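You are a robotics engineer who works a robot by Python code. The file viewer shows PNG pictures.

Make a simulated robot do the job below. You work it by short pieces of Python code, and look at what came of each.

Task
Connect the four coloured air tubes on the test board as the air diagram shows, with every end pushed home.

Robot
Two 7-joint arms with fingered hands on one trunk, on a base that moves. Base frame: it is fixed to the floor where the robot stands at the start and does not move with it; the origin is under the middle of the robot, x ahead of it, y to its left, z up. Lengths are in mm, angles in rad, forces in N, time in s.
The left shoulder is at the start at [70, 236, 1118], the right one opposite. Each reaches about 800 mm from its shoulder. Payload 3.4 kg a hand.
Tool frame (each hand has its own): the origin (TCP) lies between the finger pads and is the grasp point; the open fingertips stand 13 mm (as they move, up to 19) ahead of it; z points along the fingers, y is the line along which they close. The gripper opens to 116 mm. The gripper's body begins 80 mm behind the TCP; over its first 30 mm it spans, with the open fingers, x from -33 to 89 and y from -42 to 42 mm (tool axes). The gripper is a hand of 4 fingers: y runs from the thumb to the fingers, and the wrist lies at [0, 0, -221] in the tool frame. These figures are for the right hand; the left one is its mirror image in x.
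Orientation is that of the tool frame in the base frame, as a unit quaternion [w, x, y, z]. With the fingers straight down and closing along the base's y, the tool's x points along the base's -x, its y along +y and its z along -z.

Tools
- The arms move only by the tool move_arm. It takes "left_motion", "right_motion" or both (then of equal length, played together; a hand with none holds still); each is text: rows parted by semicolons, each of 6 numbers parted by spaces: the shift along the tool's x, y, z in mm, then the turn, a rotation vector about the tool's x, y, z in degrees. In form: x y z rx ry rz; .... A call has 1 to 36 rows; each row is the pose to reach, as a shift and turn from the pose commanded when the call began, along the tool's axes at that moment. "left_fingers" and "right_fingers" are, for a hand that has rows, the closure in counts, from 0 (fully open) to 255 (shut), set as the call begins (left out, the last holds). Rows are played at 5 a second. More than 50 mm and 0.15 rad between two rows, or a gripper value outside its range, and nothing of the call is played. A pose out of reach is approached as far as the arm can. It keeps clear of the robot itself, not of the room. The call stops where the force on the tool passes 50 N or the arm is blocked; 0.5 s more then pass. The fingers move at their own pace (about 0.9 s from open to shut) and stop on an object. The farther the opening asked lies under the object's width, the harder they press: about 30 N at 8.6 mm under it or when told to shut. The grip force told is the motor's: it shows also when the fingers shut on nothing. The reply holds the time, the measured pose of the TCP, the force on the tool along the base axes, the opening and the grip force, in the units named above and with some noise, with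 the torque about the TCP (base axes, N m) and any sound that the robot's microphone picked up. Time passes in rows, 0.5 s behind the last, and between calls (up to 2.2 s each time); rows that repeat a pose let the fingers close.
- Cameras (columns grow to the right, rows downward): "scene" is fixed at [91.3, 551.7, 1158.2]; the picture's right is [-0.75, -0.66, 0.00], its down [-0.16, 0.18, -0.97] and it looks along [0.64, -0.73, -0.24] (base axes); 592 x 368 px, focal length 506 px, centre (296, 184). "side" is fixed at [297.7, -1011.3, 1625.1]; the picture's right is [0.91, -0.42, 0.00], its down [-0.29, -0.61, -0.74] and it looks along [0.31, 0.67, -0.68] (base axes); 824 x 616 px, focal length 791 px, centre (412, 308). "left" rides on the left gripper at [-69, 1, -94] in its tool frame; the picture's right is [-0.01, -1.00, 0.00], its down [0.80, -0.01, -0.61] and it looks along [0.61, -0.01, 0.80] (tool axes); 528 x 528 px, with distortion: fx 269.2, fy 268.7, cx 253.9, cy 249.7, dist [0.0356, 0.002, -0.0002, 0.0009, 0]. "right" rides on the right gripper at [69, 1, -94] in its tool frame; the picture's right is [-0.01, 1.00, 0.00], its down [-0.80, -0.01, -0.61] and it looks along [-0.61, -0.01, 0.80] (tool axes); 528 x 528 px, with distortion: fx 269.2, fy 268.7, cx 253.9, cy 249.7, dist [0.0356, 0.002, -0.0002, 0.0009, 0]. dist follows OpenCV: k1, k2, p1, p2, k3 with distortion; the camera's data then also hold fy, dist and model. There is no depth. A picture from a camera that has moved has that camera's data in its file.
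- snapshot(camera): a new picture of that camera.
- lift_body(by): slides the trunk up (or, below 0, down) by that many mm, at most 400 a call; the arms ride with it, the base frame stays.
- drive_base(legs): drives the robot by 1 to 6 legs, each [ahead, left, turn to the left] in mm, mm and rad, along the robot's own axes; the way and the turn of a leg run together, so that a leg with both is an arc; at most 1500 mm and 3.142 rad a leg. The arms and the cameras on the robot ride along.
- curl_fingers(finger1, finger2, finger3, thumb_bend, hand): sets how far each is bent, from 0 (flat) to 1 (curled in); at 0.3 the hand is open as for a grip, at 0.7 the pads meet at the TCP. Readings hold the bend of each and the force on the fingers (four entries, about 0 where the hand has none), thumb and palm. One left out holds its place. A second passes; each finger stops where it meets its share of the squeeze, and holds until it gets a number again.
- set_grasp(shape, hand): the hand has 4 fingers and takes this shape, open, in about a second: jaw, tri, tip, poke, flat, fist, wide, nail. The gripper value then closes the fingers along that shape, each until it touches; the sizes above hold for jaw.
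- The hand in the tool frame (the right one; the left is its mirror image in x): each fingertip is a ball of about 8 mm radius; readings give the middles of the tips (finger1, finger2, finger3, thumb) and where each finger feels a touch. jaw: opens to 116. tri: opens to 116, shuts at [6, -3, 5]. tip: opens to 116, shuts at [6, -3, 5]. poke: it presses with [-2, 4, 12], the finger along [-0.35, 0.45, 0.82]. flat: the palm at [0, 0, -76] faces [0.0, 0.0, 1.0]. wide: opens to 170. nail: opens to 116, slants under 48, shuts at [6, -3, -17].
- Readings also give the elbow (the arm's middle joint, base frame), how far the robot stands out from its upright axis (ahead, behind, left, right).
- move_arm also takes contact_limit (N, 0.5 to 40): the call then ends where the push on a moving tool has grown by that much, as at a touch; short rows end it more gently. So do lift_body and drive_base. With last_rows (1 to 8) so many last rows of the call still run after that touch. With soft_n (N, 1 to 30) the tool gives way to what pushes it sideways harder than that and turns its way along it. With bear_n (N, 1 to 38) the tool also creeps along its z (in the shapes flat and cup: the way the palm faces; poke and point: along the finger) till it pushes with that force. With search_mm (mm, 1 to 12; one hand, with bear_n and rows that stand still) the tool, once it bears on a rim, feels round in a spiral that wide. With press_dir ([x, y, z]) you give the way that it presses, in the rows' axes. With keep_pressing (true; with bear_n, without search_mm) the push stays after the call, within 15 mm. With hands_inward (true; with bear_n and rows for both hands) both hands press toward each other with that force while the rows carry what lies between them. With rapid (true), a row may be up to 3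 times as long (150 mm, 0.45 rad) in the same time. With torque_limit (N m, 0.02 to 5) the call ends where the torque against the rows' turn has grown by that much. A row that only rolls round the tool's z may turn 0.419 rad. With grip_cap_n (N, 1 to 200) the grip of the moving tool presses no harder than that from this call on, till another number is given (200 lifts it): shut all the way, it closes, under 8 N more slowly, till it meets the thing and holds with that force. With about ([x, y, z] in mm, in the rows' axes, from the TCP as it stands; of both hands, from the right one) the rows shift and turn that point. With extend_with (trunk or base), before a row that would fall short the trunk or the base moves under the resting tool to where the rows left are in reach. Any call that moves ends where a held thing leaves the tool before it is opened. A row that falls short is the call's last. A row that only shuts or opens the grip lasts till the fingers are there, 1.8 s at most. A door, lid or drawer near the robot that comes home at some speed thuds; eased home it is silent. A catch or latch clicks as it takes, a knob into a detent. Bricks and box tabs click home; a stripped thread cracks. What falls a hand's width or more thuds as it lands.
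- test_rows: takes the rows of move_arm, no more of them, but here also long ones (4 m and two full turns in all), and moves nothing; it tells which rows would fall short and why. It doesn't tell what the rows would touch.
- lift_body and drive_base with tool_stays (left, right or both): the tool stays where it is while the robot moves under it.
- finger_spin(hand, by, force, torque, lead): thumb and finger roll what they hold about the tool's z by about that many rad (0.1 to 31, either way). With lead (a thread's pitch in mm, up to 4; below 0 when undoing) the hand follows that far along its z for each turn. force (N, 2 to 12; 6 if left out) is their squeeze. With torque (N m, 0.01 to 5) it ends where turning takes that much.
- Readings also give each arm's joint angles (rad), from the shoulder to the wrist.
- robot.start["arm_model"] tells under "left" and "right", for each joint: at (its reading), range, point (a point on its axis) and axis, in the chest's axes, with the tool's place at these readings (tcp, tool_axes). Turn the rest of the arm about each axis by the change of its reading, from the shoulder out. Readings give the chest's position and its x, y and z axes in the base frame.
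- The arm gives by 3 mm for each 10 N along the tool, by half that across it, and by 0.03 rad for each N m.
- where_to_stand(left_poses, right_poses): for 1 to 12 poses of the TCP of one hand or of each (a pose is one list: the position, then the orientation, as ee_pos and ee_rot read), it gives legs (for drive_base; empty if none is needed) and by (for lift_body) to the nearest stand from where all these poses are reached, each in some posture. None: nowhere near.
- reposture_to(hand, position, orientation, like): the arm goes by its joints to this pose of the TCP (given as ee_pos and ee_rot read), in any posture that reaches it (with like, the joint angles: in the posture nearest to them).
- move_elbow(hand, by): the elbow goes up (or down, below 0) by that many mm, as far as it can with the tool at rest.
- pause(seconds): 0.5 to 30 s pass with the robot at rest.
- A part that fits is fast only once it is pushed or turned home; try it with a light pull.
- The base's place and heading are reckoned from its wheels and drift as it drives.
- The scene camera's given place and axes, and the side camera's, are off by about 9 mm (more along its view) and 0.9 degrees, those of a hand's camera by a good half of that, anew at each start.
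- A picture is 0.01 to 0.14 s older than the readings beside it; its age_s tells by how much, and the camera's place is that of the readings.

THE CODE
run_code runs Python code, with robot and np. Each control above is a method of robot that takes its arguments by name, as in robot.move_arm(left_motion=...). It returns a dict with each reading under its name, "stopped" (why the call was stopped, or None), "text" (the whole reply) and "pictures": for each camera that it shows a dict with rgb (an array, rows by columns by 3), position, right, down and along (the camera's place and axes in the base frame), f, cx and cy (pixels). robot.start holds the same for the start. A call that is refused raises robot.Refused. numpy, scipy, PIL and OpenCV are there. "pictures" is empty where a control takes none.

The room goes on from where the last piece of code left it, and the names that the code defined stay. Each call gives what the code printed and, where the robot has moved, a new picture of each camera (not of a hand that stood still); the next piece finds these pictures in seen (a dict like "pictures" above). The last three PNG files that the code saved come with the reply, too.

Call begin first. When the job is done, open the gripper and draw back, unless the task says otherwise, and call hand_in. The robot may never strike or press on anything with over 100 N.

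Request:
begin()

```text
The code runs in /workdir/runs/start0.
time_s: 0.0
left_ee_pos: [470.6, 102.4, 1105.1]
left_ee_rot: [-0.001, 0.0, 1.0, 0.001]
left_contact_force: [0.3, 0.0, -0.1]
left_moment: [0.0, 0.05, 0.0]
left_gripper_width: 115.8
left_finger_force: 0.0
left_shape: jaw
left_bend: [0.3, 0.3, 0.3, 0.3]
left_finger forces: [0.0, 0.0, 0.0, 0.0, 0.2, 0.0]
left_fingertips: [[-19.2, 66.7, 5.8], [18.8, 65.8, 5.0], [19.4, -65.9, 5.7], [-19.0, -65.6, 5.0]]
left_joint angles: [1.845, 0.457, -1.281, 1.457, -1.353, 1.998, -0.485]
left_elbow: [316.5, 331.4, 1197.1]
right_ee_pos: [368.7, -299.1, 1123.3]
right_ee_rot: [0.0, -0.001, 1.0, 0.001]
right_contact_force: [-1.2, 0.0, -0.4]
right_moment: [-0.01, 0.03, -0.03]
right_gripper_width: 115.9
right_finger_force: 0.1
right_shape: jaw
right_bend: [0.3, 0.3, 0.3, 0.3]
right_finger forces: [0.0, 0.1, 0.1, 0.0, 0.0, 0.0]
right_fingertips: [[18.8, 66.6, 5.0], [-19.0, 66.3, 5.0], [-19.2, -65.6, 5.0], [19.1, -66.2, 5.2]]
right_joint angles: [0.051, 2.377, 0.321, 1.922, -0.695, 1.573, 2.04]
right_elbow: [88.0, -417.5, 1323.3]
trunk travel left (down, up): [-625.0, 315.0]
robot x, y, heading: [3.7, 1.0, 0.0]
stands out: [567.0, 263.0, 404.0, 496.0]
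chest position: [2.2, -0.0, 1118.6]
chest axes: [[1.0, 0.0, -0.0024], [0.0, 1.0, 0.0007], [0.0024, -0.0007, 1.0]]
at 0 s; pictures: scene, right, left, side
```

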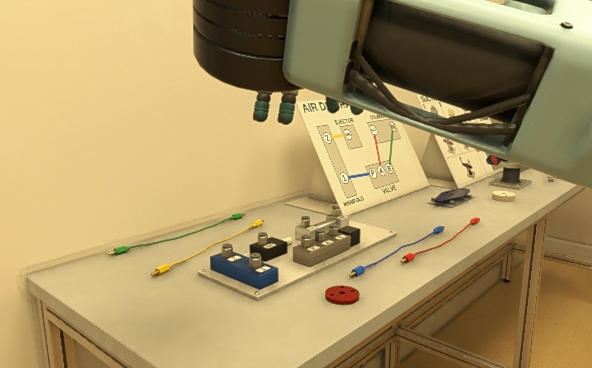

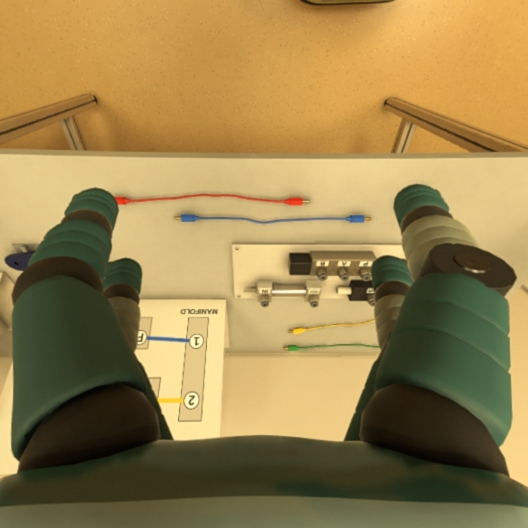

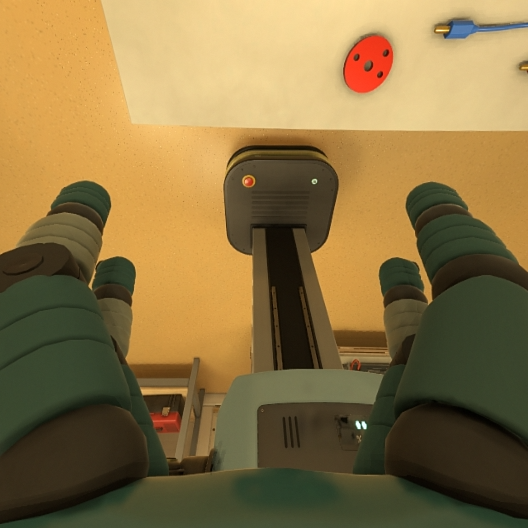

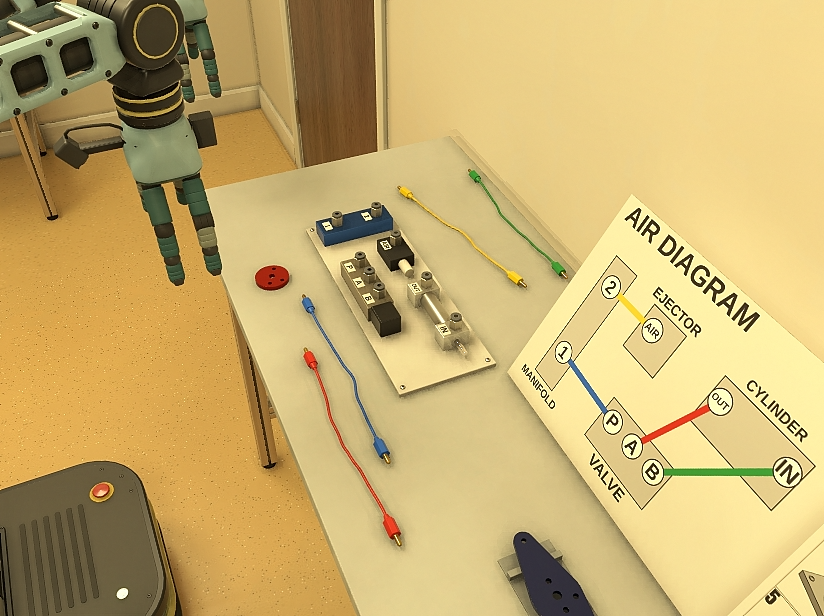

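```python
from PIL import Image
import cv2, json
S=robot.start
print(S.keys())
P=S['pictures']
for k,v in P.items():
    print(k,{a:b for a,b in v.items() if a!='rgb'})
print(json.dumps(S['arm_model'],indent=0,default=str)[:4000].replace('\n',' '))
def crop(p,box,s=4,name='c.png'):
    im=Image.fromarray(p['rgb']).crop(box); im=im.resize((im.width*s,im.height*s),Image.LANCZOS); im.save(name)
crop(P['side'],(280,160,600,420),4,'a.png')
crop(P['scene'],(90,170,500,320),3,'b.png')
crop(P['right'],(100,170,420,370),4,'c.png')
```

```text
dict_keys(['stopped', 'text', 'time_s', 'left_ee_pos', 'left_ee_rot', 'left_contact_force', 'left_moment', 'left_gripper_width', 'left_finger_force', 'left_shape', 'left_bend', 'left_finger forces', 'left_fingertips', 'left_joint angles', 'left_elbow', 'right_ee_pos', 'right_ee_rot', 'right_contact_force', 'right_moment', 'right_gripper_width', 'right_finger_force', 'right_shape', 'right_bend', 'right_finger forces', 'right_fingertips', 'right_joint angles', 'right_elbow', 'trunk travel left (down, up)', 'robot x, y, heading', 'stands out', 'chest position', 'chest axes', 'pictures', 'arm_model'])
scene {'position': array([  91.3,  551.7, 1158.2]), 'right': array([-0.7476, -0.6642,  0.    ]), 'down': array([-0.1613,  0.1816, -0.97  ]), 'along': array([ 0.6443, -0.7252, -0.2429]), 'f': 505.5, 'cx': 296.0, 'cy': 184.0, 'age_s': 0.025}
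right {'position': array([ 300. , -297.4, 1219.5]), 'right': array([0.0085, 1.    , 0.0012]), 'down': array([ 0.795 , -0.0075,  0.6066]), 'along': array([ 0.6065, -0.0042, -0.7951]), 'f': 269.2, 'cx': 253.9, 'cy': 249.7, 'fy': 268.7, 'dist': array([ 0.0356,  0.002 , -0.0002,  0.0009,  0.    ]), 'model': 'radial', 'age_s': 0.028}
left {'position': array([ 540.3,  102.5, 1199.5]), 'right': array([ 0.0093, -1.    , -0.0019]), 'down': array([-0.7941, -0.0085,  0.6077]), 'along': array([-0.6077, -0.0041, -0.7941]), 'f': 269.2, 'cx': 253.9, 'cy': 249.7, 'fy': 268.7, 'dist': array([ 0.0356,  0.002 , -0.0002,  0.0009,  0.    ]), 'model': 'radial', 'age_s': 0.029}
side {'position': array([  297.7, -1011.3,  1625.1]), 'right': array([ 0.9063, -0.4226,  0.    ]), 'down': array([-0.2865, -0.6145, -0.7351]), 'along': array([ 0.3106,  0.6663, -0.678 ]), 'f': 790.9, 'cx': 412.0, 'cy': 308.0, 'age_s': 0.023}
{ "left": { "at": [ 1.84516, 0.4564, -1.28055, 1.4577, -1.35315, 1.99805, -0.48573 ], "range": [ [ -1.15192, 2.96706 ], [ -0.40143, 2.56563 ], [ -2.56563, 2.56563 ], [ 0.03491, 2.51327 ], [ -2.86234, 2.86234 ], [ -2.00713, 2.00713 ], [ -3.00197, 3.00197 ] ], "point": [ [ 67.4, 169.9, 0.1 ], [ 67.4, 236.8, 0.1 ], [ 138.2, 273.0, 20.2 ], [ 312.9, 332.8, 78.3 ], [ 377.6, 270.0, 124.5 ], [ 465.0, 103.9, 210.4 ], [ 465.2, 103.9, 155.4 ] ], "axis": [ [ 0.0, -1.0, 0.0007 ], [ -0.2732, 0.0006, 0.962 ], [ -0.8635, -0.441, -0.2449 ], [ 0.3831, -0.2574, -0.8871 ], [ -0.4235, 0.8046, -0.4164 ], [ 0.8843, 0.4669, 0.0029 ], [ -0.0036, 0.0006, 1.0 ] ], "slides": [ false, false, false, false, false, false, false ], "tcp": [ 465.8, 103.8, -11.0 ], "tool_axes": [ [ -1.0, -0.0001, -0.0036 ], [ -0.0001, 1.0, -0.0006 ], [ 0.0036, -0.0006, -1.0 ] ] }, "right": { "at": [ 0.05096, 2.37696, 0.32184, 1.92073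, -0.69447, 1.57254, 2.03977 ], "range": [ [ -1.15192, 2.96706 ], [ -0.40143, 2.56563 ], [ -2.56563, 2.56563 ], [ 0.03491, 2.51327 ], [ -2.86234, 2.86234 ], [ -2.00713, 2.00713 ], [ -3.00197, 3.00197 ] ], "point": [ [ 67.4, -168.5, 0.4 ], [ 67.4, -235.4, 0.4 ], [ 64.2, -292.1, 59.6 ], [ 83.7, -418.0, 205.3 ], [ 178.5, -390.5, 227.9 ], [ 362.6, -297.3, 229.1 ], [ 362.8, -297.3, 174.1 ] ], "axis": [ [ 0.0, -1.0, 0.0007 ], [ -0.9986, 0.0, -0.0532 ], [ -0.0384, -0.6917, 0.7211 ], [ -0.3508, 0.6851, 0.6385 ], [ 0.8921, 0.4517, 0.0054 ], [ -0.4517, 0.8922, -0.002 ], [ 0.0041, -0.0001, -1.0 ] ], "slides": [ false, false, false, false, false, false, false ], "tcp": [ 363.5, -297.3, 7.6 ], "tool_axes": [ [ -1.0, 0.0003, -0.0041 ], [ 0.0003, 1.0, -0.0001 ], [ 0.0041, -0.0001, -1.0 ] ] } }
at 0 s; pictures: a.png, b.png, c.png
```

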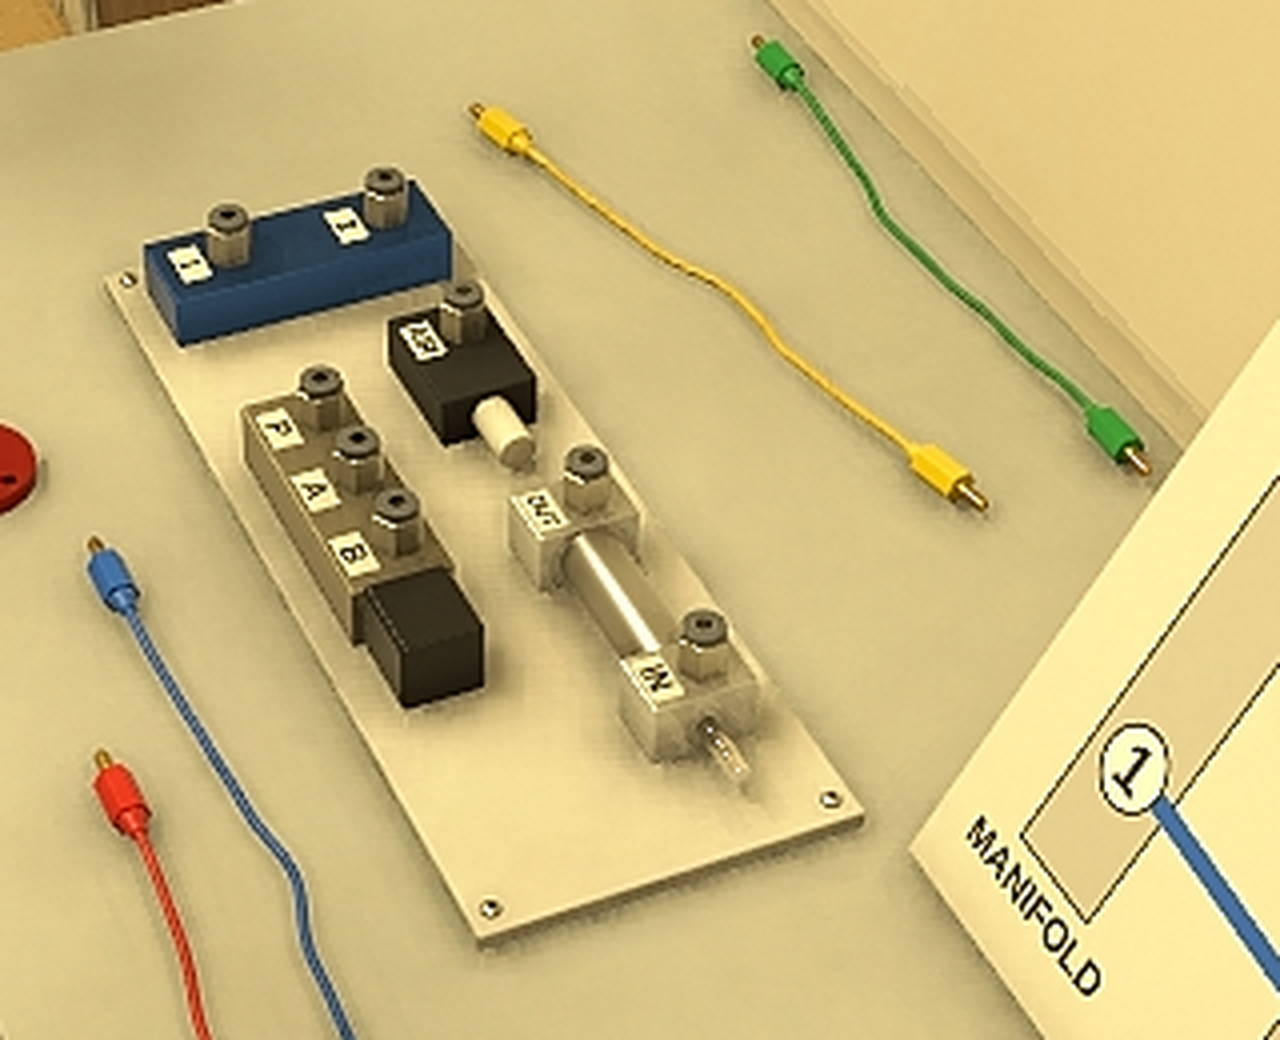

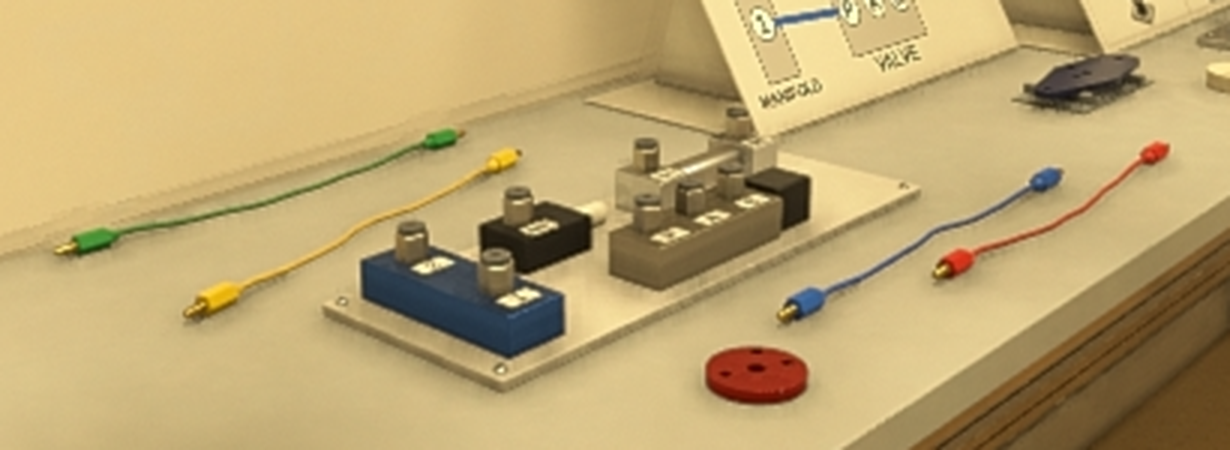

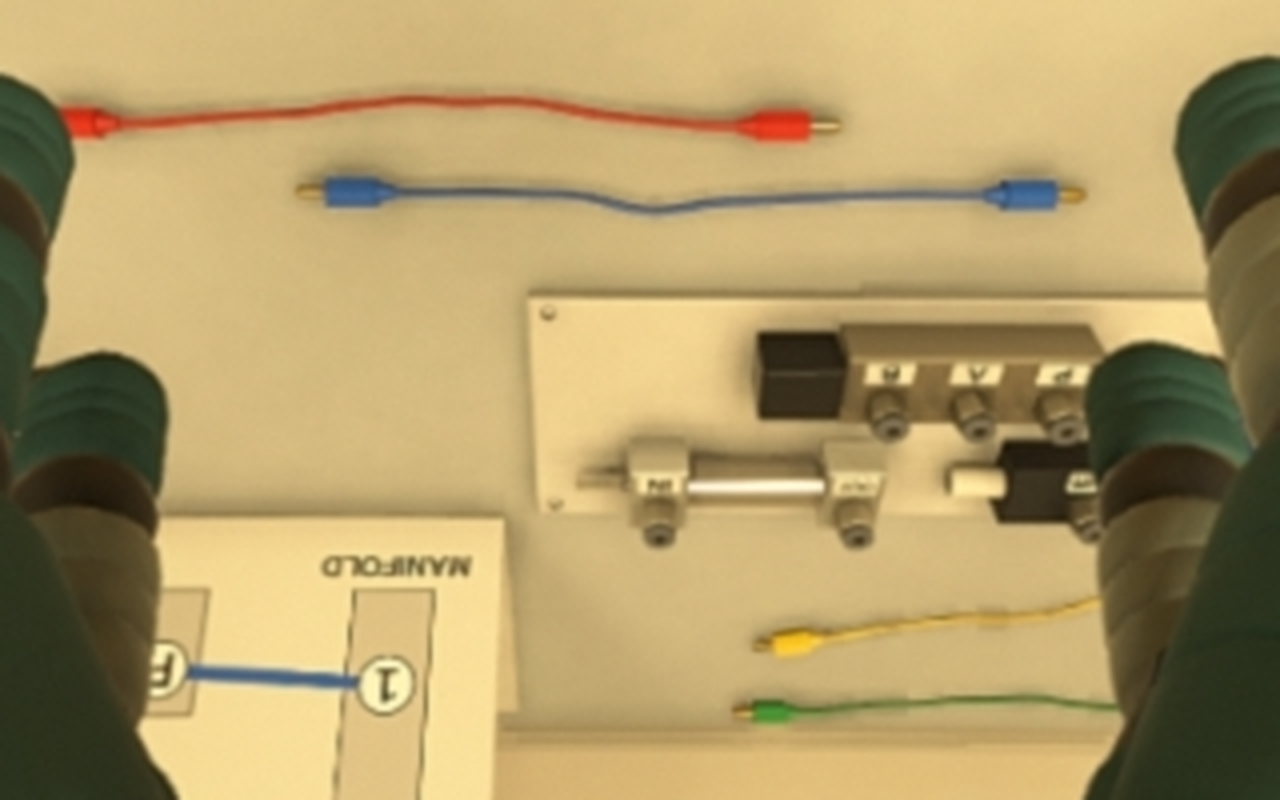

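```python
from scipy.spatial.transform import Rotation as Rot
np.set_printoptions(precision=2,suppress=True,linewidth=160)
def ray(p,u,v):
    if 'dist' in p:
        K=np.array([[p['f'],0,p['cx']],[0,p['fy'],p['cy']],[0,0,1]])
        x,y=cv2.undistortPoints(np.array([[[u,v]]],float),K,np.array(p['dist']))[0,0]
    else: x,y=(u-p['cx'])/p['f'],(v-p['cy'])/p['f']
    d=x*p['right']+y*p['down']+p['along']
    return np.array(p['position'],float),d/np.linalg.norm(d)
def proj(p,X):
    X=np.atleast_2d(np.array(X,float))-p['position']
    c=np.stack([X@p['right'],X@p['down'],X@p['along']],1)
    x,y=c[:,0]/c[:,2],c[:,1]/c[:,2]
    if 'dist' in p:
        k1,k2,p1,p2,k3=p['dist'];r2=x*x+y*y;s=1+k1*r2+k2*r2*r2
        x,y=x*s+2*p1*x*y+p2*(r2+2*x*x),y*s+p1*(r2+2*y*y)+2*p2*x*y
        return np.stack([p['f']*x+p['cx'],p['fy']*y+p['cy']],1).squeeze()
    return np.stack([p['f']*x+p['cx'],p['f']*y+p['cy']],1).squeeze()
def tri(obs):
    A=np.zeros((3,3));b=np.zeros(3);rs=[ray(*o) for o in obs]
    for o,d in rs:
        M=np.eye(3)-np.outer(d,d);A+=M;b+=M@o
    X=np.linalg.solve(A,b)
    return X,np.array([np.linalg.norm(np.cross(X-o,d)) for o,d in rs])
def onz(p,u,v,z):
    o,d=ray(p,u,v);return o+d*(z-o[2])/d[2]
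sd=lambda u,v:(P['side'],280+u/4,160+v/4)
sc=lambda u,v:(P['scene'],90+u/3,170+v/3)
rt=lambda u,v:(P['right'],100+u/4,170+v/4)
pts={'1':[sd(228,215),sc(496,257)],'2':[sd(384,178),sc(412,228)],'AIR':[sd(463,291),sc(518,191)],
'P':[sd(320,377),sc(649,198),rt(1065,430)],'A':[sd(358,437),sc(692,186),rt(978,429)],'B':[sd(396,501),sc(732,168),rt(891,429)],
'OUT':[sd(586,459),sc(646,143),rt(857,535)],'IN':[sd(704,624),sc(738,111),rt(659,535)],
'corner':[sd(482,940),sc(920,188),rt(530,296)],
'blueL':[sd(112,573),sc(803,303),rt(1030,195)],'blueR':[(P['side'],381,448),sc(1047,180),rt(353,191)],
'redL':[sd(120,795),sc(957,263),rt(783,126)],'redR':[(P['side'],392,527),sc(1157,152)],
'yelL':[sd(500,128),sc(218,297)],'yelR':[sd(942,472),sc(503,160),rt(792,643)],
'grL':[sd(777,60),sc(93,240)],'grR':[sd(1113,433),sc(442,138),rt(770,712)]}
for k,o in pts.items(): print(k,*tri(o))
```

```text
1 [643.84  23.9  845.15] [4.41 4.41]
2 [714.01  22.8  843.57] [4.14 4.14]
AIR [713.42 -61.97 842.73] [4.9 4.9]
P [639.36 -95.3  850.52] [8.16 1.7  6.82]
A [ 639.11 -134.3   848.78] [7.7  1.15 7.55]
B [ 638.33 -174.5   849.43] [8.78 1.67 7.52]
OUT [ 714.08 -180.34  847.69] [8.58 2.15 6.72]
IN [ 713.49 -280.45  847.32] [9.18 2.31 7.03]
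corner [ 598.73 -343.35  797.96] [11.57  4.19  7.42]
blueL [ 542.35 -118.18  803.33] [9.43 2.81 6.67]
blueR [ 538.94 -417.83  798.86] [11.96  4.46  7.51]
redL [ 506.85 -230.19  802.36] [10.84  3.24  7.61]
redR [ 501.88 -531.85  797.81] [8.74 8.74]
yelL [801.47  95.61 799.36] [4.58 4.58]
yelR [ 867.2  -194.52  798.81] [9.62 1.16 8.76]
grL [944.24  93.58 797.11] [3.68 3.68]
grR [ 943.43 -202.3   798.04] [9.23 1.09 8.49]
at 0 s; pictures: none, as the robot has not moved
```

```python
def show(r,h='right'):
    print('t',r['time_s'],'stop',r['stopped'],'pos',r[h+'_ee_pos'],'rot',r[h+'_ee_rot'],'F',r[h+'_contact_force'],'M',r[h+'_moment'],'w',r[h+'_gripper_width'],'ff',r[h+'_finger_force'])
    print('  bend',r[h+'_bend'],'fing',r[h+'_finger forces'],'tips',r[h+'_fingertips'])
ims=[]
for sh in ['tip','tri','nail']:
    r=robot.set_grasp(shape=sh,hand='right');print(sh);show(r)
    for c in [150,200,225]:
        r=robot.move_arm(right_motion='0 0 0 0 0 0;0 0 0 0 0 0;0 0 0 0 0 0',right_fingers=c);print(c);show(r)
    ims.append(np.hstack([r['pictures']['right']['rgb'],cv2.resize(r['pictures']['side']['rgb'][60:324,40:304],(528,528))]))
print(r['text'])
Image.fromarray(np.vstack(ims)).save('a.png')
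```

```text
tip
t 0.9 stop None pos [368.5, -299.0, 1123.0] rot [-0.001, -0.001, 1.0, 0.001] F [0.0, -0.2, 0.2] M [0.03, 0.0, 0.02] w 115.9 ff 0.0
  bend [0.3, 0.3, 0.3, 0.3] fing [0.0, 0.1, 0.0, 0.0, 0.1, 0.1] tips [[18.8, 66.6, 5.0], [-19.0, 66.3, 5.0], [-19.2, -65.6, 5.0], [19.1, -66.2, 5.2]]
150
t 3.8 stop None pos [366.8, -298.3, 1124.4] rot [-0.001, -0.001, 1.0, 0.001] F [-0.6, 0.0, 0.4] M [0.0, 0.03, 0.0] w 46.8 ff 0.0
  bend [0.54, 0.54, 0.54, 0.54] fing [0.0, 0.1, 0.0, 0.0, 0.1, 0.1] tips [[19.2, 32.3, 4.8], [-18.4, 32.2, 5.5], [-19.2, -31.4, 5.4], [18.6, -32.8, 4.9]]
200
t 5.2 stop None pos [366.9, -298.1, 1124.4] rot [-0.001, -0.001, 1.0, 0.001] F [-0.1, 0.5, 0.1] M [0.04, 0.03, 0.01] w 25.5 ff 0.0
  bend [0.62, 0.62, 0.62, 0.61] fing [0.0, 0.1, 0.0, 0.0, 0.0, 0.0] tips [[19.6, 20.3, 4.8], [-20.1, 19.8, 5.2], [-19.2, -19.6, 5.0], [18.7, -20.7, 4.0]]
225
t 6.3 stop None pos [366.9, -298.2, 1124.4] rot [-0.001, -0.001, 1.0, 0.001] F [-0.6, 0.3, -0.6] M [0.02, 0.01, -0.01] w 14.0 ff 0.2
  bend [0.66, 0.66, 0.66, 0.65] fing [0.0, 0.0, 0.1, 0.0, 0.0, 0.0] tips [[18.7, 14.1, 4.0], [-18.5, 13.0, 4.1], [-18.2, -13.6, 3.9], [18.6, -14.5, 3.5]]
Traceback (most recent call last):
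  File "code3", line 10, in <module>
    ims.append(np.hstack([r['pictures']['right']['rgb'],cv2.resize(r['pictures']['side']['rgb'][60:324,40:304],(528,528))]))
                          ~~~~~~~~~~~~~^^^^^^^^^
KeyError: 'right'
at 6 s; pictures: scene, right, side
```

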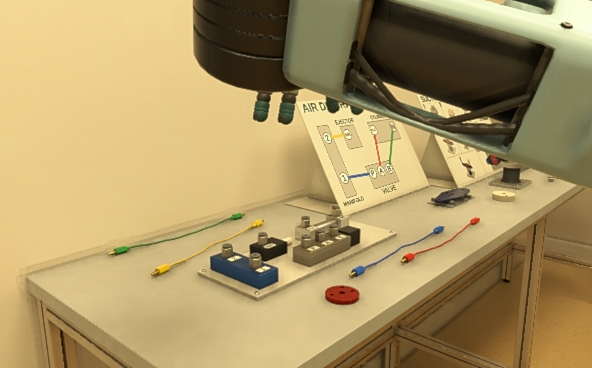

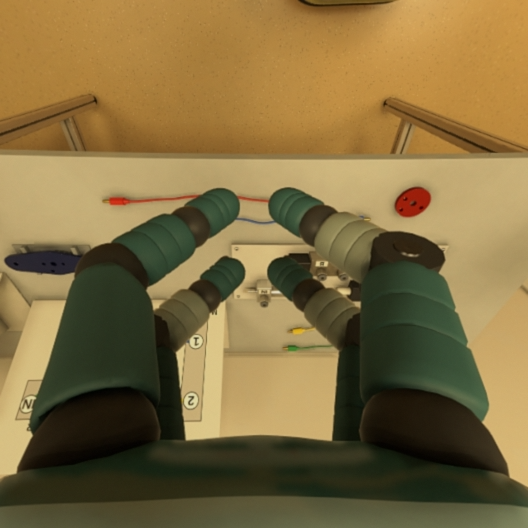

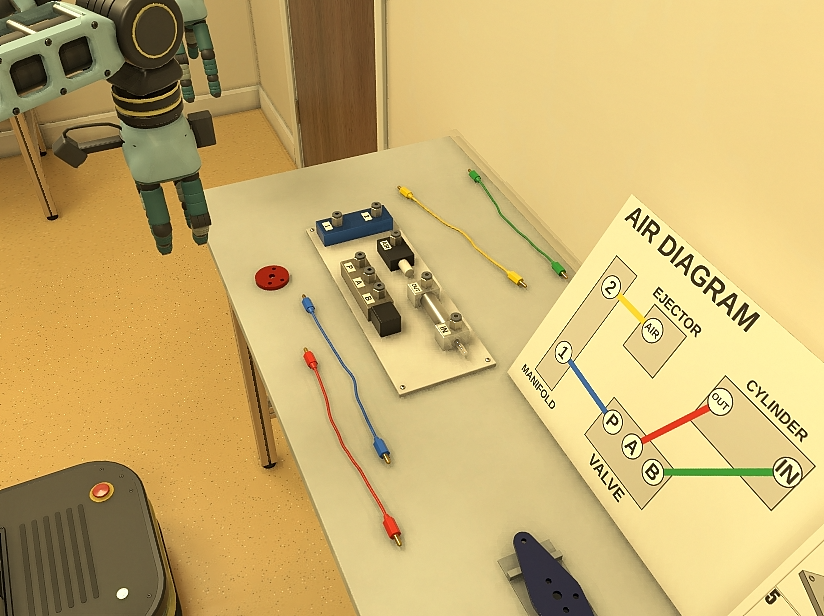

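```python
def snap(c):
    r=robot.snapshot(camera=c); return r['pictures'][c]
ims=[]
r=robot.move_arm(right_motion='0 0 0 0 0 0;0 0 0 0 0 0;0 0 0 0 0 0',right_fingers=255);show(r)
for sh in ['tri','nail']:
    r=robot.set_grasp(shape=sh,hand='right');print(sh);show(r)
    for c in [150,200,225,255]:
        r=robot.move_arm(right_motion='0 0 0 0 0 0;0 0 0 0 0 0;0 0 0 0 0 0',right_fingers=c);print(c);show(r)
        if c==225: ims.append(np.hstack([snap('right')['rgb'],cv2.resize(snap('side')['rgb'][60:324,40:304],(528,528))]))
print(r['text'])
Image.fromarray(np.vstack(ims)).save('a.png')
```

```text
t 7.7 stop None pos [366.9, -298.2, 1124.4] rot [-0.001, -0.001, 1.0, 0.001] F [-0.2, -0.4, 1.1] M [0.01, 0.04, 0.0] w 0.0 ff 30.3
  bend [0.71, 0.72, 0.72, 0.73] fing [0.0, 0.0, 0.1, 0.0, 0.0, 0.0] tips [[19.0, 5.5, 4.2], [-19.1, 4.9, 3.5], [-18.4, -5.0, 3.7], [19.1, -4.2, 2.9]]
tri
t 8.6 stop None pos [366.9, -298.2, 1124.4] rot [-0.001, -0.001, 1.0, 0.001] F [-0.3, 0.5, -0.1] M [0.02, -0.01, -0.01] w 114.9 ff 0.1
  bend [0.35, 0.33, 0.33, 0.31] fing [0.0, 0.1, 0.1, 0.1, 0.1, 0.1] tips [[19.6, 58.8, 6.4], [-18.9, 61.7, 7.1], [-18.2, -61.1, 7.3], [18.5, -60.1, 7.3]]
150
t 10.6 stop None pos [366.9, -298.1, 1124.4] rot [-0.001, -0.001, 1.0, 0.001] F [0.5, -0.3, 1.2] M [-0.01, -0.01, 0.01] w 47.0 ff 0.1
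  bend [0.54, 0.54, 0.54, 0.53] fing [0.0, 0.0, 0.0, 0.0, 0.1, 0.1] tips [[18.2, 31.4, 4.1], [-19.4, 31.2, 4.8], [-18.9, -30.5, 5.1], [18.6, -32.3, 4.0]]
200
t 12.1 stop None pos [366.9, -298.2, 1124.4] rot [-0.001, -0.001, 1.0, 0.001] F [0.3, -0.9, 0.3] M [-0.01, 0.0, 0.01] w 25.6 ff 0.0
  bend [0.62, 0.62, 0.62, 0.61] fing [0.0, 0.1, 0.0, 0.1, 0.0, 0.0] tips [[18.9, 19.2, 4.5], [-19.0, 19.9, 4.9], [-18.4, -20.0, 4.1], [19.5, -20.2, 4.1]]
225
t 13.3 stop None pos [366.9, -298.1, 1124.4] rot [-0.001, -0.001, 1.0, 0.001] F [-0.2, -1.1, 0.4] M [0.0, -0.04, 0.0] w 13.1 ff 0.1
  bend [0.66, 0.66, 0.66, 0.65] fing [0.1, 0.0, 0.0, 0.0, 0.0, 0.0] tips [[19.5, 13.6, 5.5], [-19.4, 13.9, 3.7], [-19.2, -14.4, 5.0], [19.4, -15.4, 5.4]]
255
t 14.6 stop None pos [366.9, -298.2, 1124.4] rot [-0.001, -0.001, 1.0, 0.001] F [0.1, -0.1, -0.5] M [0.02, 0.01, -0.03] w 0.0 ff 29.9
  bend [0.71, 0.72, 0.72, 0.73] fing [0.0, 0.0, 0.0, 0.0, 0.0, 0.0] tips [[18.4, 5.8, 3.8], [-18.6, 3.5, 3.7], [-18.8, -4.6, 4.2], [18.3, -4.2, 3.0]]
nail
t 15.4 stop None pos [366.9, -298.2, 1124.4] rot [-0.001, -0.001, 1.0, 0.001] F [0.1, -0.4, -0.6] M [0.0, -0.01, 0.0] w 114.1 ff 0.2
  bend [0.33, 0.33, 0.34, 0.31] fing [0.0, 0.1, 0.0, 0.0, 0.0, 0.0] tips [[19.9, 60.5, 5.6], [-19.7, 61.6, 6.2], [-18.7, -60.2, 6.3], [19.0, -59.9, 6.9]]
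150
t 17.5 stop None pos [366.9, -298.2, 1124.4] rot [-0.001, -0.001, 1.0, 0.001] F [-0.7, -1.0, 0.2] M [0.0, -0.01, -0.02] w 47.2 ff 0.1
  bend [0.59, 0.59, 0.59, 0.48] fing [0.0, 0.0, 0.0, 0.0, 0.1, 0.0] tips [[18.7, 27.8, -14.2], [-18.8, 27.3, -13.8], [-18.4, -28.5, -13.8], [19.7, -27.8, -14.1]]
200
t 18.6 stop None pos [366.9, -298.1, 1124.4] rot [-0.001, -0.001, 1.0, 0.001] F [0.6, -0.3, 0.0] M [0.01, 0.0, 0.02] w 25.6 ff 0.0
  bend [0.66, 0.66, 0.65, 0.48] fing [0.0, 0.1, 0.1, 0.0, 0.1, 0.0] tips [[19.2, 21.9, -17.4], [-19.2, 21.5, -16.8], [-19.0, -21.8, -17.4], [18.7, -21.2, -16.7]]
225
t 19.8 stop None pos [366.9, -298.1, 1124.4] rot [-0.001, -0.001, 1.0, 0.001] F [0.2, -0.4, 0.1] M [0.02, -0.03, 0.02] w 13.2 ff 0.2
  bend [0.71, 0.71, 0.71, 0.48] fing [0.0, 0.0, 0.0, 0.1, 0.0, 0.0] tips [[19.0, 14.4, -18.2], [-17.8, 14.2, -17.9], [-18.6, -15.1, -16.8], [18.8, -14.7, -18.0]]
255
t 20.9 stop None pos [366.9, -298.1, 1124.4] rot [-0.001, -0.001, 1.0, 0.001] F [-0.5, 0.9, -0.2] M [0.01, 0.01, 0.02] w 0.0 ff 29.9
  bend [0.77, 0.77, 0.77, 0.56] fing [0.1, 0.0, 0.0, 0.1, 0.0, 0.0] tips [[19.2, 5.4, -17.7], [-18.9, 4.4, -17.8], [-19.4, -4.7, -17.8], [19.5, -4.2, -18.5]]
time_s: 20.9
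left_ee_pos: [470.4, 102.6, 1105.2]
left_ee_rot: [-0.001, 0.0, 1.0, 0.002]
left_contact_force: [0.1, -0.2, 0.2]
left_mean force: [0.2, 0.05, -0.04]
left_moment: [0.0, -0.02, -0.01]
left_gripper_width: 115.8
left_finger_force: 0.1
left_shape: jaw
left_bend: [0.3, 0.3, 0.3, 0.3]
left_finger forces: [0.1, 0.0, 0.1, 0.0, 0.0, 0.1]
left_fingertips: [[-19.2, 66.7, 5.8], [18.8, 65.8, 5.0], [19.4, -65.9, 5.7], [-19.0, -65.6, 5.0]]
left_joint angles: [1.845, 0.456, -1.281, 1.457, -1.353, 1.998, -0.485]
left_elbow: [316.5, 331.4, 1197.1]
right_ee_pos: [366.9, -298.1, 1124.4]
right_ee_rot: [-0.001, -0.001, 1.0, 0.001]
right_contact_force: [-0.5, 0.9, -0.2]
right_mean force: [0.15, 0.11, 0.21]
right_moment: [0.01, 0.01, 0.02]
right_gripper_width: 0.0
right_finger_force: 29.9
right_shape: nail
right_bend: [0.77, 0.77, 0.77, 0.56]
right_finger forces: [0.1, 0.0, 0.0, 0.1, 0.0, 0.0]
right_fingertips: [[19.2, 5.4, -17.7], [-18.9, 4.4, -17.8], [-19.4, -4.7, -17.8], [19.5, -4.2, -18.5]]
right_joint angles: [0.052, 2.377, 0.323, 1.923, -0.691, 1.574, 2.042]
right_elbow: [86.5, -419.1, 1324.9]
right joints allow a turn about the tool's z of: [1.047, -5.411]
trunk travel left (down, up): [-625.0, 315.0]
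robot x, y, heading: [3.7, 1.0, 0.0]
stands out: [566.0, 263.0, 404.0, 496.0]
chest position: [2.2, -0.0, 1118.6]
chest axes: [[1.0, 0.0, -0.0024], [0.0, 1.0, 0.0007], [0.0024, -0.0007, 1.0]]
at 21 s; pictures: scene, right, side, a.png
```

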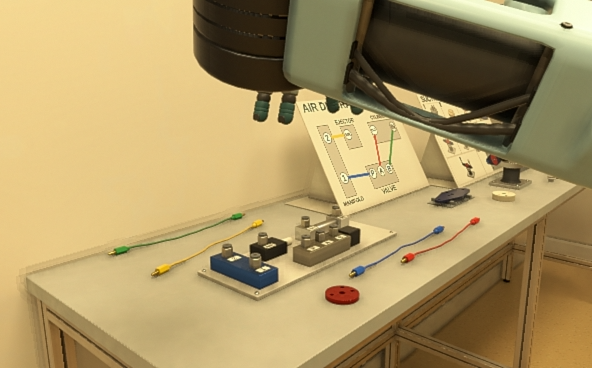

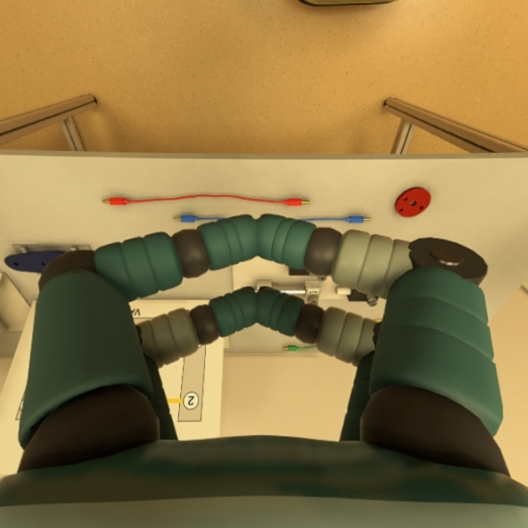

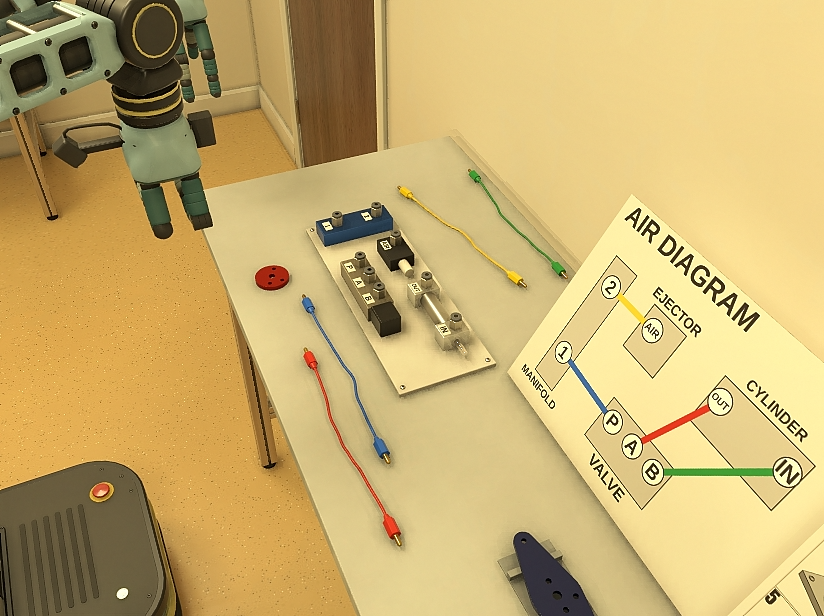

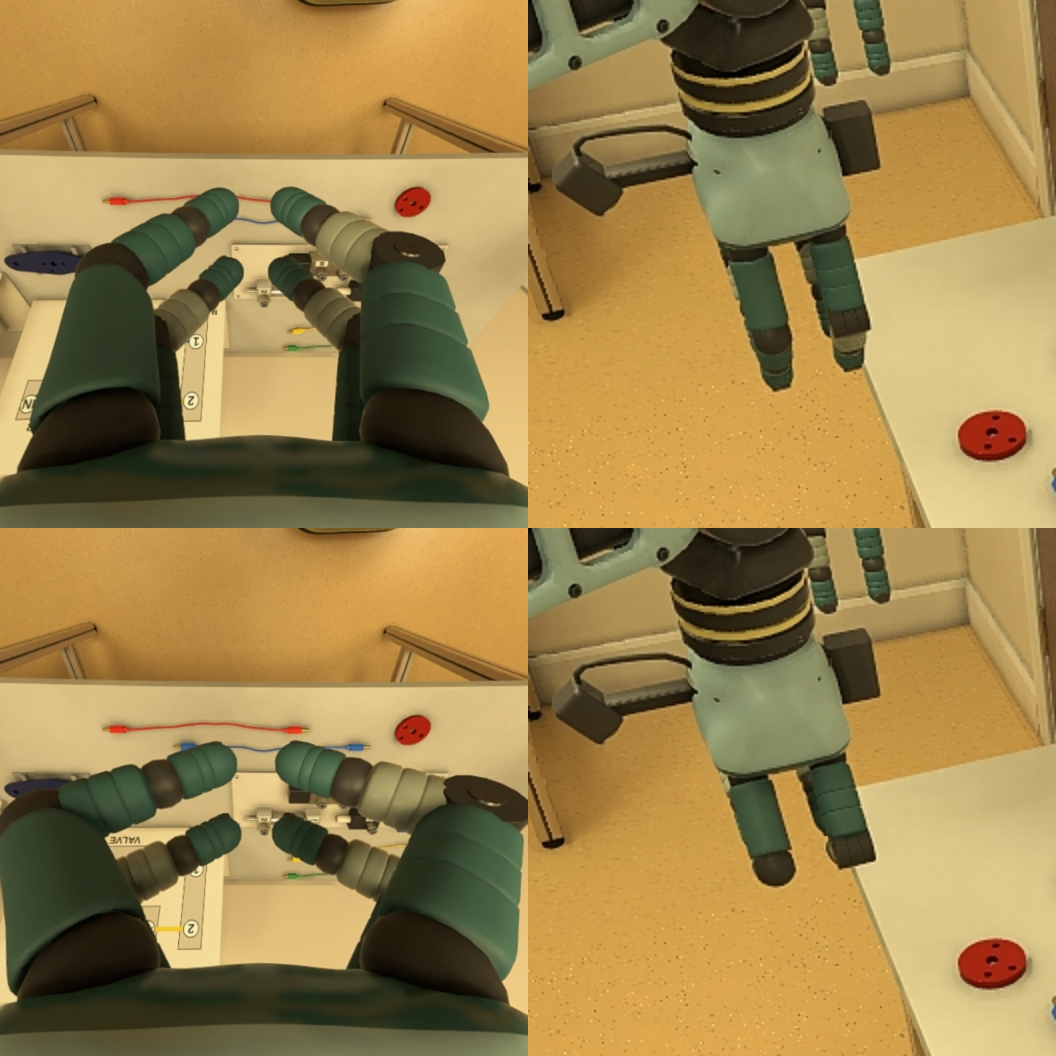

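```python
r=robot.set_grasp(shape='jaw',hand='right')
ims=[]
def both():
    return np.hstack([cv2.resize(snap('right')['rgb'],(400,400)),cv2.resize(snap('side')['rgb'][60:324,40:304],(400,400))])
for b in [0.2,0.1,0.0]:
    r=robot.curl_fingers(finger1=b,thumb_bend=b,finger2=0.6,finger3=0.6,hand='right');print(b);show(r)
ims.append(both())
r=robot.curl_fingers(finger1=1.0,hand='right');show(r)
r=robot.pause(seconds=1);show(r)
ims.append(both())
r=robot.curl_fingers(finger1=0.3,hand='right');show(r)
r=robot.curl_fingers(thumb_bend=1.0,hand='right');show(r)
r=robot.pause(seconds=1);show(r)
ims.append(both())
r=robot.curl_fingers(finger1=0.85,hand='right');show(r)
ims.append(both())
Image.fromarray(np.vstack([np.hstack(ims[:2]),np.hstack(ims[2:])])).save('a.png')
```

```text
0.2
t 23.3 stop None pos [366.9, -298.2, 1124.4] rot [-0.001, -0.001, 1.0, 0.001] F [-0.1, 0.3, 0.5] M [0.01, -0.02, -0.01] w 135.8 ff 0.0
  bend [0.2, 0.57, 0.57, 0.13] fing [0.0, 0.0, 0.1, 0.0, 0.1, 0.0] tips [[19.8, 75.2, 0.9], [-19.1, 26.8, 6.9], [-18.6, -26.9, 7.3], [19.2, -74.8, 1.1]]
0.1
t 24.2 stop None pos [366.9, -298.2, 1124.4] rot [-0.001, -0.001, 1.0, 0.001] F [0.1, 1.3, 0.4] M [-0.01, 0.03, 0.05] w 153.4 ff 0.1
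  bend [0.1, 0.6, 0.6, 0.1] fing [0.0, 0.0, 0.0, 0.1, 0.1, 0.1] tips [[18.6, 84.2, -5.3], [-18.9, 21.6, 5.0], [-19.1, -22.1, 5.5], [19.0, -84.0, -5.0]]
0.0
t 25.6 stop None pos [366.9, -298.2, 1124.4] rot [-0.001, -0.001, 1.0, 0.001] F [0.4, 0.5, 0.2] M [0.0, -0.01, -0.02] w 169.1 ff 0.0
  bend [0.0, 0.6, 0.6, 0.0] fing [0.0, 0.0, 0.0, 0.0, 0.0, 0.1] tips [[19.6, 92.1, -11.6], [-18.9, 21.6, 5.0], [-19.1, -22.1, 5.5], [19.2, -92.0, -11.0]]
t 27.0 stop None pos [366.9, -298.2, 1124.4] rot [-0.001, -0.001, 1.0, 0.001] F [0.0, 0.9, -1.0] M [-0.01, 0.0, -0.01] w 116.1 ff 0.0
  bend [0.48, 0.6, 0.6, 0.0] fing [0.0, 0.0, 0.1, 0.0, 0.0, 0.1] tips [[18.9, 37.3, 13.3], [-18.9, 21.6, 5.0], [-19.1, -22.1, 5.5], [19.2, -92.0, -11.0]]
t 28.0 stop None pos [366.9, -298.2, 1124.4] rot [-0.001, -0.001, 1.0, 0.001] F [0.3, -0.7, 0.6] M [0.03, -0.01, -0.01] w 76.7 ff 0.1
  bend [0.74, 0.6, 0.6, 0.0] fing [0.0, 0.0, 0.0, 0.0, 0.0, 0.0] tips [[18.8, -1.8, 6.3], [-18.9, 21.6, 5.0], [-19.1, -22.1, 5.5], [19.2, -92.0, -11.0]]
t 29.5 stop None pos [366.9, -298.1, 1124.4] rot [-0.001, -0.001, 1.0, 0.001] F [0.0, 0.0, 0.0] M [0.0, -0.02, 0.02] w 132.5 ff 0.0
  bend [0.38, 0.6, 0.6, 0.0] fing [0.0, 0.1, 0.0, 0.0, 0.0, 0.1] tips [[19.7, 53.9, 8.9], [-18.9, 21.6, 5.0], [-19.1, -22.1, 5.5], [19.2, -92.0, -11.0]]
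t 30.9 stop None pos [366.9, -298.1, 1124.5] rot [-0.001, -0.001, 1.0, 0.001] F [0.2, 1.3, 0.3] M [0.0, 0.01, 0.0] w 38.8 ff 0.1
  bend [0.3, 0.6, 0.6, 0.89] fing [0.1, 0.1, 0.1, 0.1, 0.0, 0.0] tips [[18.4, 66.0, 5.2], [-18.9, 21.6, 5.0], [-19.1, -22.1, 5.5], [19.1, 14.4, -9.9]]
t 31.9 stop None pos [366.9, -298.2, 1124.4] rot [-0.001, -0.001, 1.0, 0.001] F [-1.1, -0.2, 0.0] M [0.0, 0.01, 0.0] w 34.8 ff 0.0
  bend [0.3, 0.6, 0.6, 1.0] fing [0.0, 0.0, 0.0, 0.0, 0.0, 0.0] tips [[18.4, 66.0, 5.2], [-18.9, 21.6, 5.0], [-19.1, -22.1, 5.5], [18.7, 25.0, -22.7]]
t 33.3 stop None pos [366.9, -298.1, 1124.4] rot [-0.001, -0.001, 1.0, 0.001] F [-0.4, -0.2, 0.1] M [0.04, 0.0, -0.01] w 15.6 ff 0.0
  bend [0.56, 0.6, 0.6, 1.0] fing [0.0, 0.1, 0.1, 0.1, 0.1, 0.0] tips [[19.0, 25.8, 9.5], [-18.9, 21.6, 5.0], [-19.1, -22.1, 5.5], [18.9, 22.7, -22.0]]
at 33 s; pictures: scene, right, side, a.png
```

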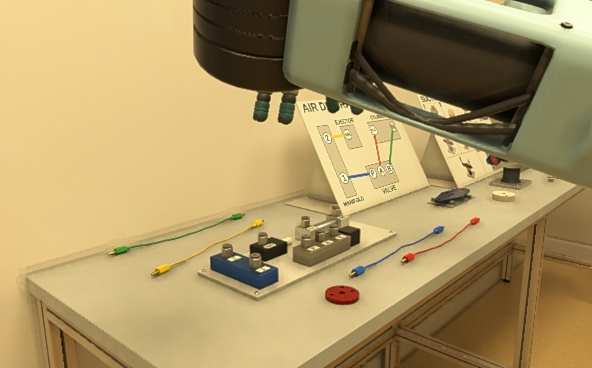

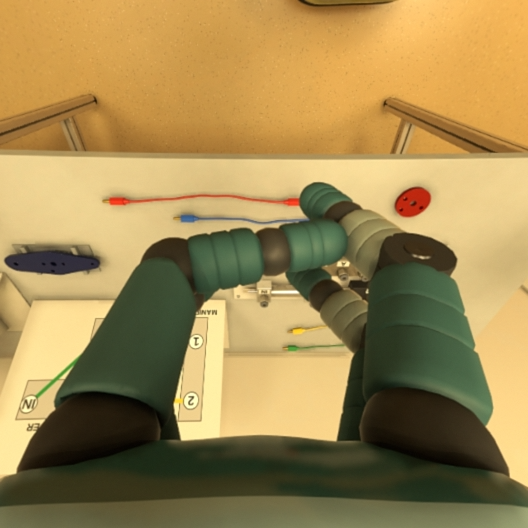

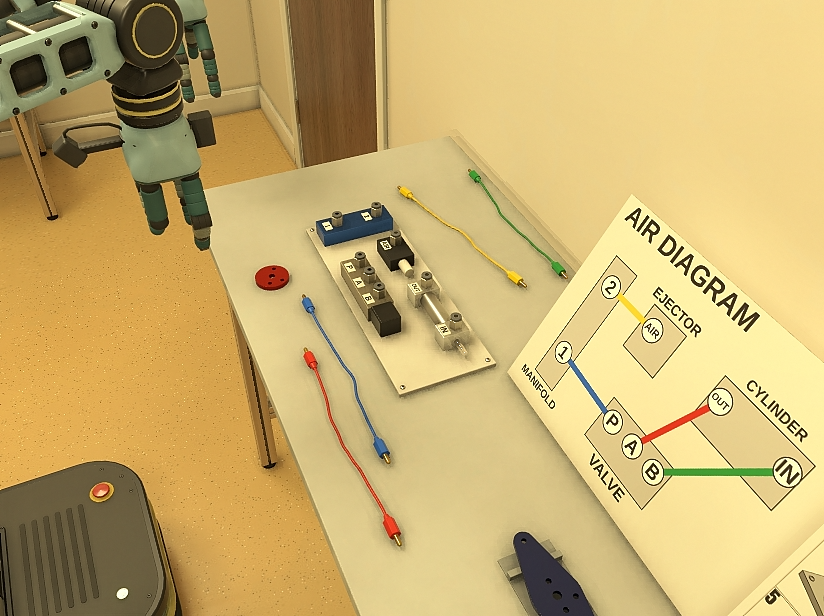

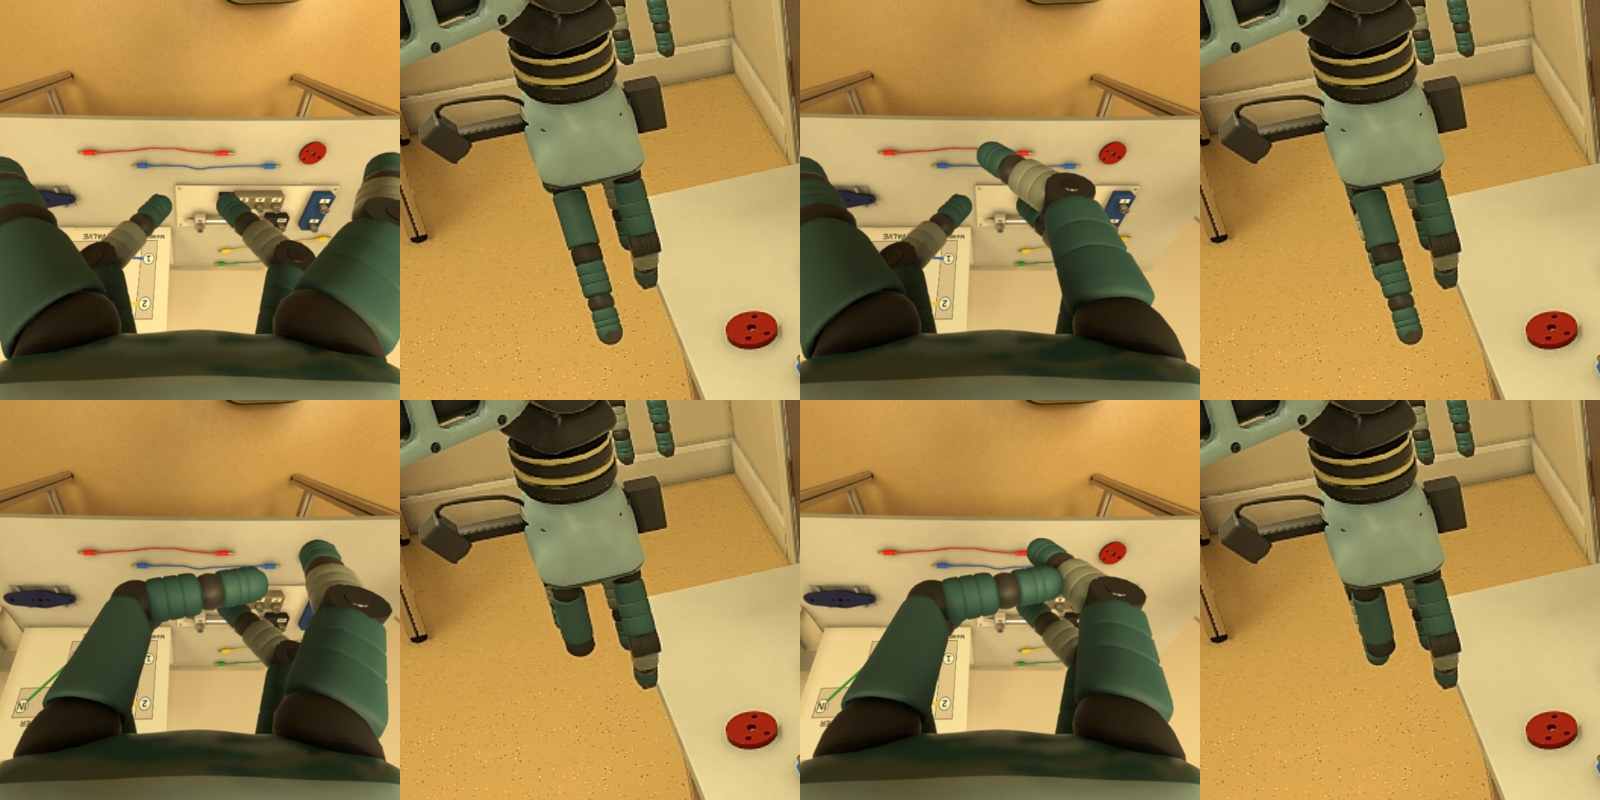

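```python
import time
r=robot.curl_fingers(finger1=0.3,hand='right')
r=robot.set_grasp(shape='wide',hand='right'); show(r)
r=robot.set_grasp(shape='wide',hand='left'); 
last=r
def Rq(q): return Rot.from_quat([q[1],q[2],q[3],q[0]]).as_matrix()
def qR(R):
    q=Rot.from_matrix(R).as_quat(); return [q[3],q[0],q[1],q[2]]
def pose(h,r=None):
    r=r or last; return np.array(r[h+'_ee_pos'],float),Rq(r[h+'_ee_rot'])
def fmt(rows): return '; '.join(' '.join('%.3f'%x for x in row) for row in rows)
def rel(p0,R0,p,R): return np.r_[R0.T@(p-p0),np.degrees(Rot.from_matrix(R0.T@R).as_rotvec())]
def interp(p0,R0,p1,R1,n,pt=np.zeros(3)):
    rv=Rot.from_matrix(R0.T@R1).as_rotvec();a=p0+R0@pt;b=p1+R1@pt;out=[]
    for i in range(1,n+1):
        s=i/n;R=R0@Rot.from_rotvec(rv*s).as_matrix();out.append((a+(b-a)*s-R@pt,R))
    return out
def nsteps(p0,R0,p1,R1,mm,rad):
    return max(1,int(np.ceil(max(np.linalg.norm(p1-p0)/mm,Rot.from_matrix(R0.T@R1).magnitude()/rad))))
def go(left=None,right=None,mm=25,rad=0.1,hold=1,**kw):
    global last
    T={h:t for h,t in (('left',left),('right',right)) if t is not None}
    T={h:(np.array(t[0],float),pose(h)[1] if t[1] is None else t[1]) for h,t in T.items()}
    n=min(36-hold,max(nsteps(*pose(h),*t,mm,rad) for h,t in T.items()))
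    for h,t in T.items():
        p0,R0=pose(h);rows=[rel(p0,R0,*x) for x in interp(p0,R0,*t,n)];rows+=[rows[-1]]*hold
        kw[h+'_motion']=fmt(rows)
    last=robot.move_arm(**kw)
    for h,t in T.items():
        p,R=pose(h);print(h,'at',p,'err',p-t[0],'rot err %.2f'%np.degrees(Rot.from_matrix(R.T@t[1]).magnitude()),'F',last[h+'_contact_force'],'w',last[h+'_gripper_width'],'stop',last['stopped'])
    return last
# table edge from start pictures
for uv in [(209,189),(358,612),(455,132),(570,275)]: print('side',uv,onz(P['side'],*uv,794))
for uv in [(10,154),(500,156),(260,352)]: print('right',uv,onz(P['right'],*uv,794))
for uv in [(132,124),(500,130)]: print('left',uv,onz(P['left'],*uv,794))
print('base front',[onz(P['left'],280,150,z) for z in (100,200,300)])
print(tri([(P['left'],249,182),(P['side'],101,490)]))
print('diagram corner',tri([(P['side'],508,372),(P['right'],226,300),(P['scene'],346,216)]))
print('disc',tri([(P['side'],272,276),(P['left'],368,65),(P['scene'],342,293)]))
Rd=np.diag([-1.,1,-1])
print(robot.where_to_stand(left_poses=[[944,75,805]+qR(Rot.from_euler('z',-90,degrees=True).as_matrix()@Rd)],right_poses=[[944,-183,805]+qR(Rot.from_euler('z',-90,degrees=True).as_matrix()@Rd)]))
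crop(P['scene'],(0,200,592,368),2,'b.png')
```

```text
t 35.5 stop None pos [366.9, -298.2, 1124.5] rot [-0.001, -0.001, 1.0, 0.001] F [-0.5, -0.4, 0.4] M [-0.01, 0.03, 0.02] w 168.7 ff 0.1
  bend [0.0, 0.01, 0.04, 0.0] fing [0.0, 0.1, 0.1, 0.1, 0.1, 0.0] tips [[18.8, 93.7, -12.8], [-18.9, 91.4, -11.4], [-18.6, -89.3, -9.3], [18.8, -90.7, -10.3]]
side (209, 189) [475.06 258.98 794.  ]
side (358, 612) [ 417.62 -614.2   794.  ]
side (455, 132) [982.12 248.99 794.  ]
side (570, 275) [ 944.28 -231.31  794.  ]
right (10, 154) [ 437.44 -670.    794.  ]
right (500, 156) [447.6  78.  794. ]
right (260, 352) [ 983.38 -285.83  794.  ]
left (132, 124) [447.48 271.2  794.  ]
left (500, 130) [ 440.98 -235.47  794.  ]
base front [array([201.54,  -2.49, 100.  ]), array([232.35,   7.06, 200.  ]), array([263.16,  16.61, 300.  ])]
(array([118.72, 120.71, 233.58]), array([4.92, 4.92]))
diagram corner (array([ 752.81, -368.35,  798.44]), array([9.93, 9.82, 0.51]))
disc (array([512.12, -33.87, 801.07]), array([8.58, 4.7 , 4.57]))
{'stopped': None, 'text': 'legs: [[450.0, -75.0, 0.0]]\nby: 0.0', 'legs': [[450.0, -75.0, 0.0]], 'by': 0.0, 'pictures': {}}
at 36 s; pictures: scene, right, left, side, b.png
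```

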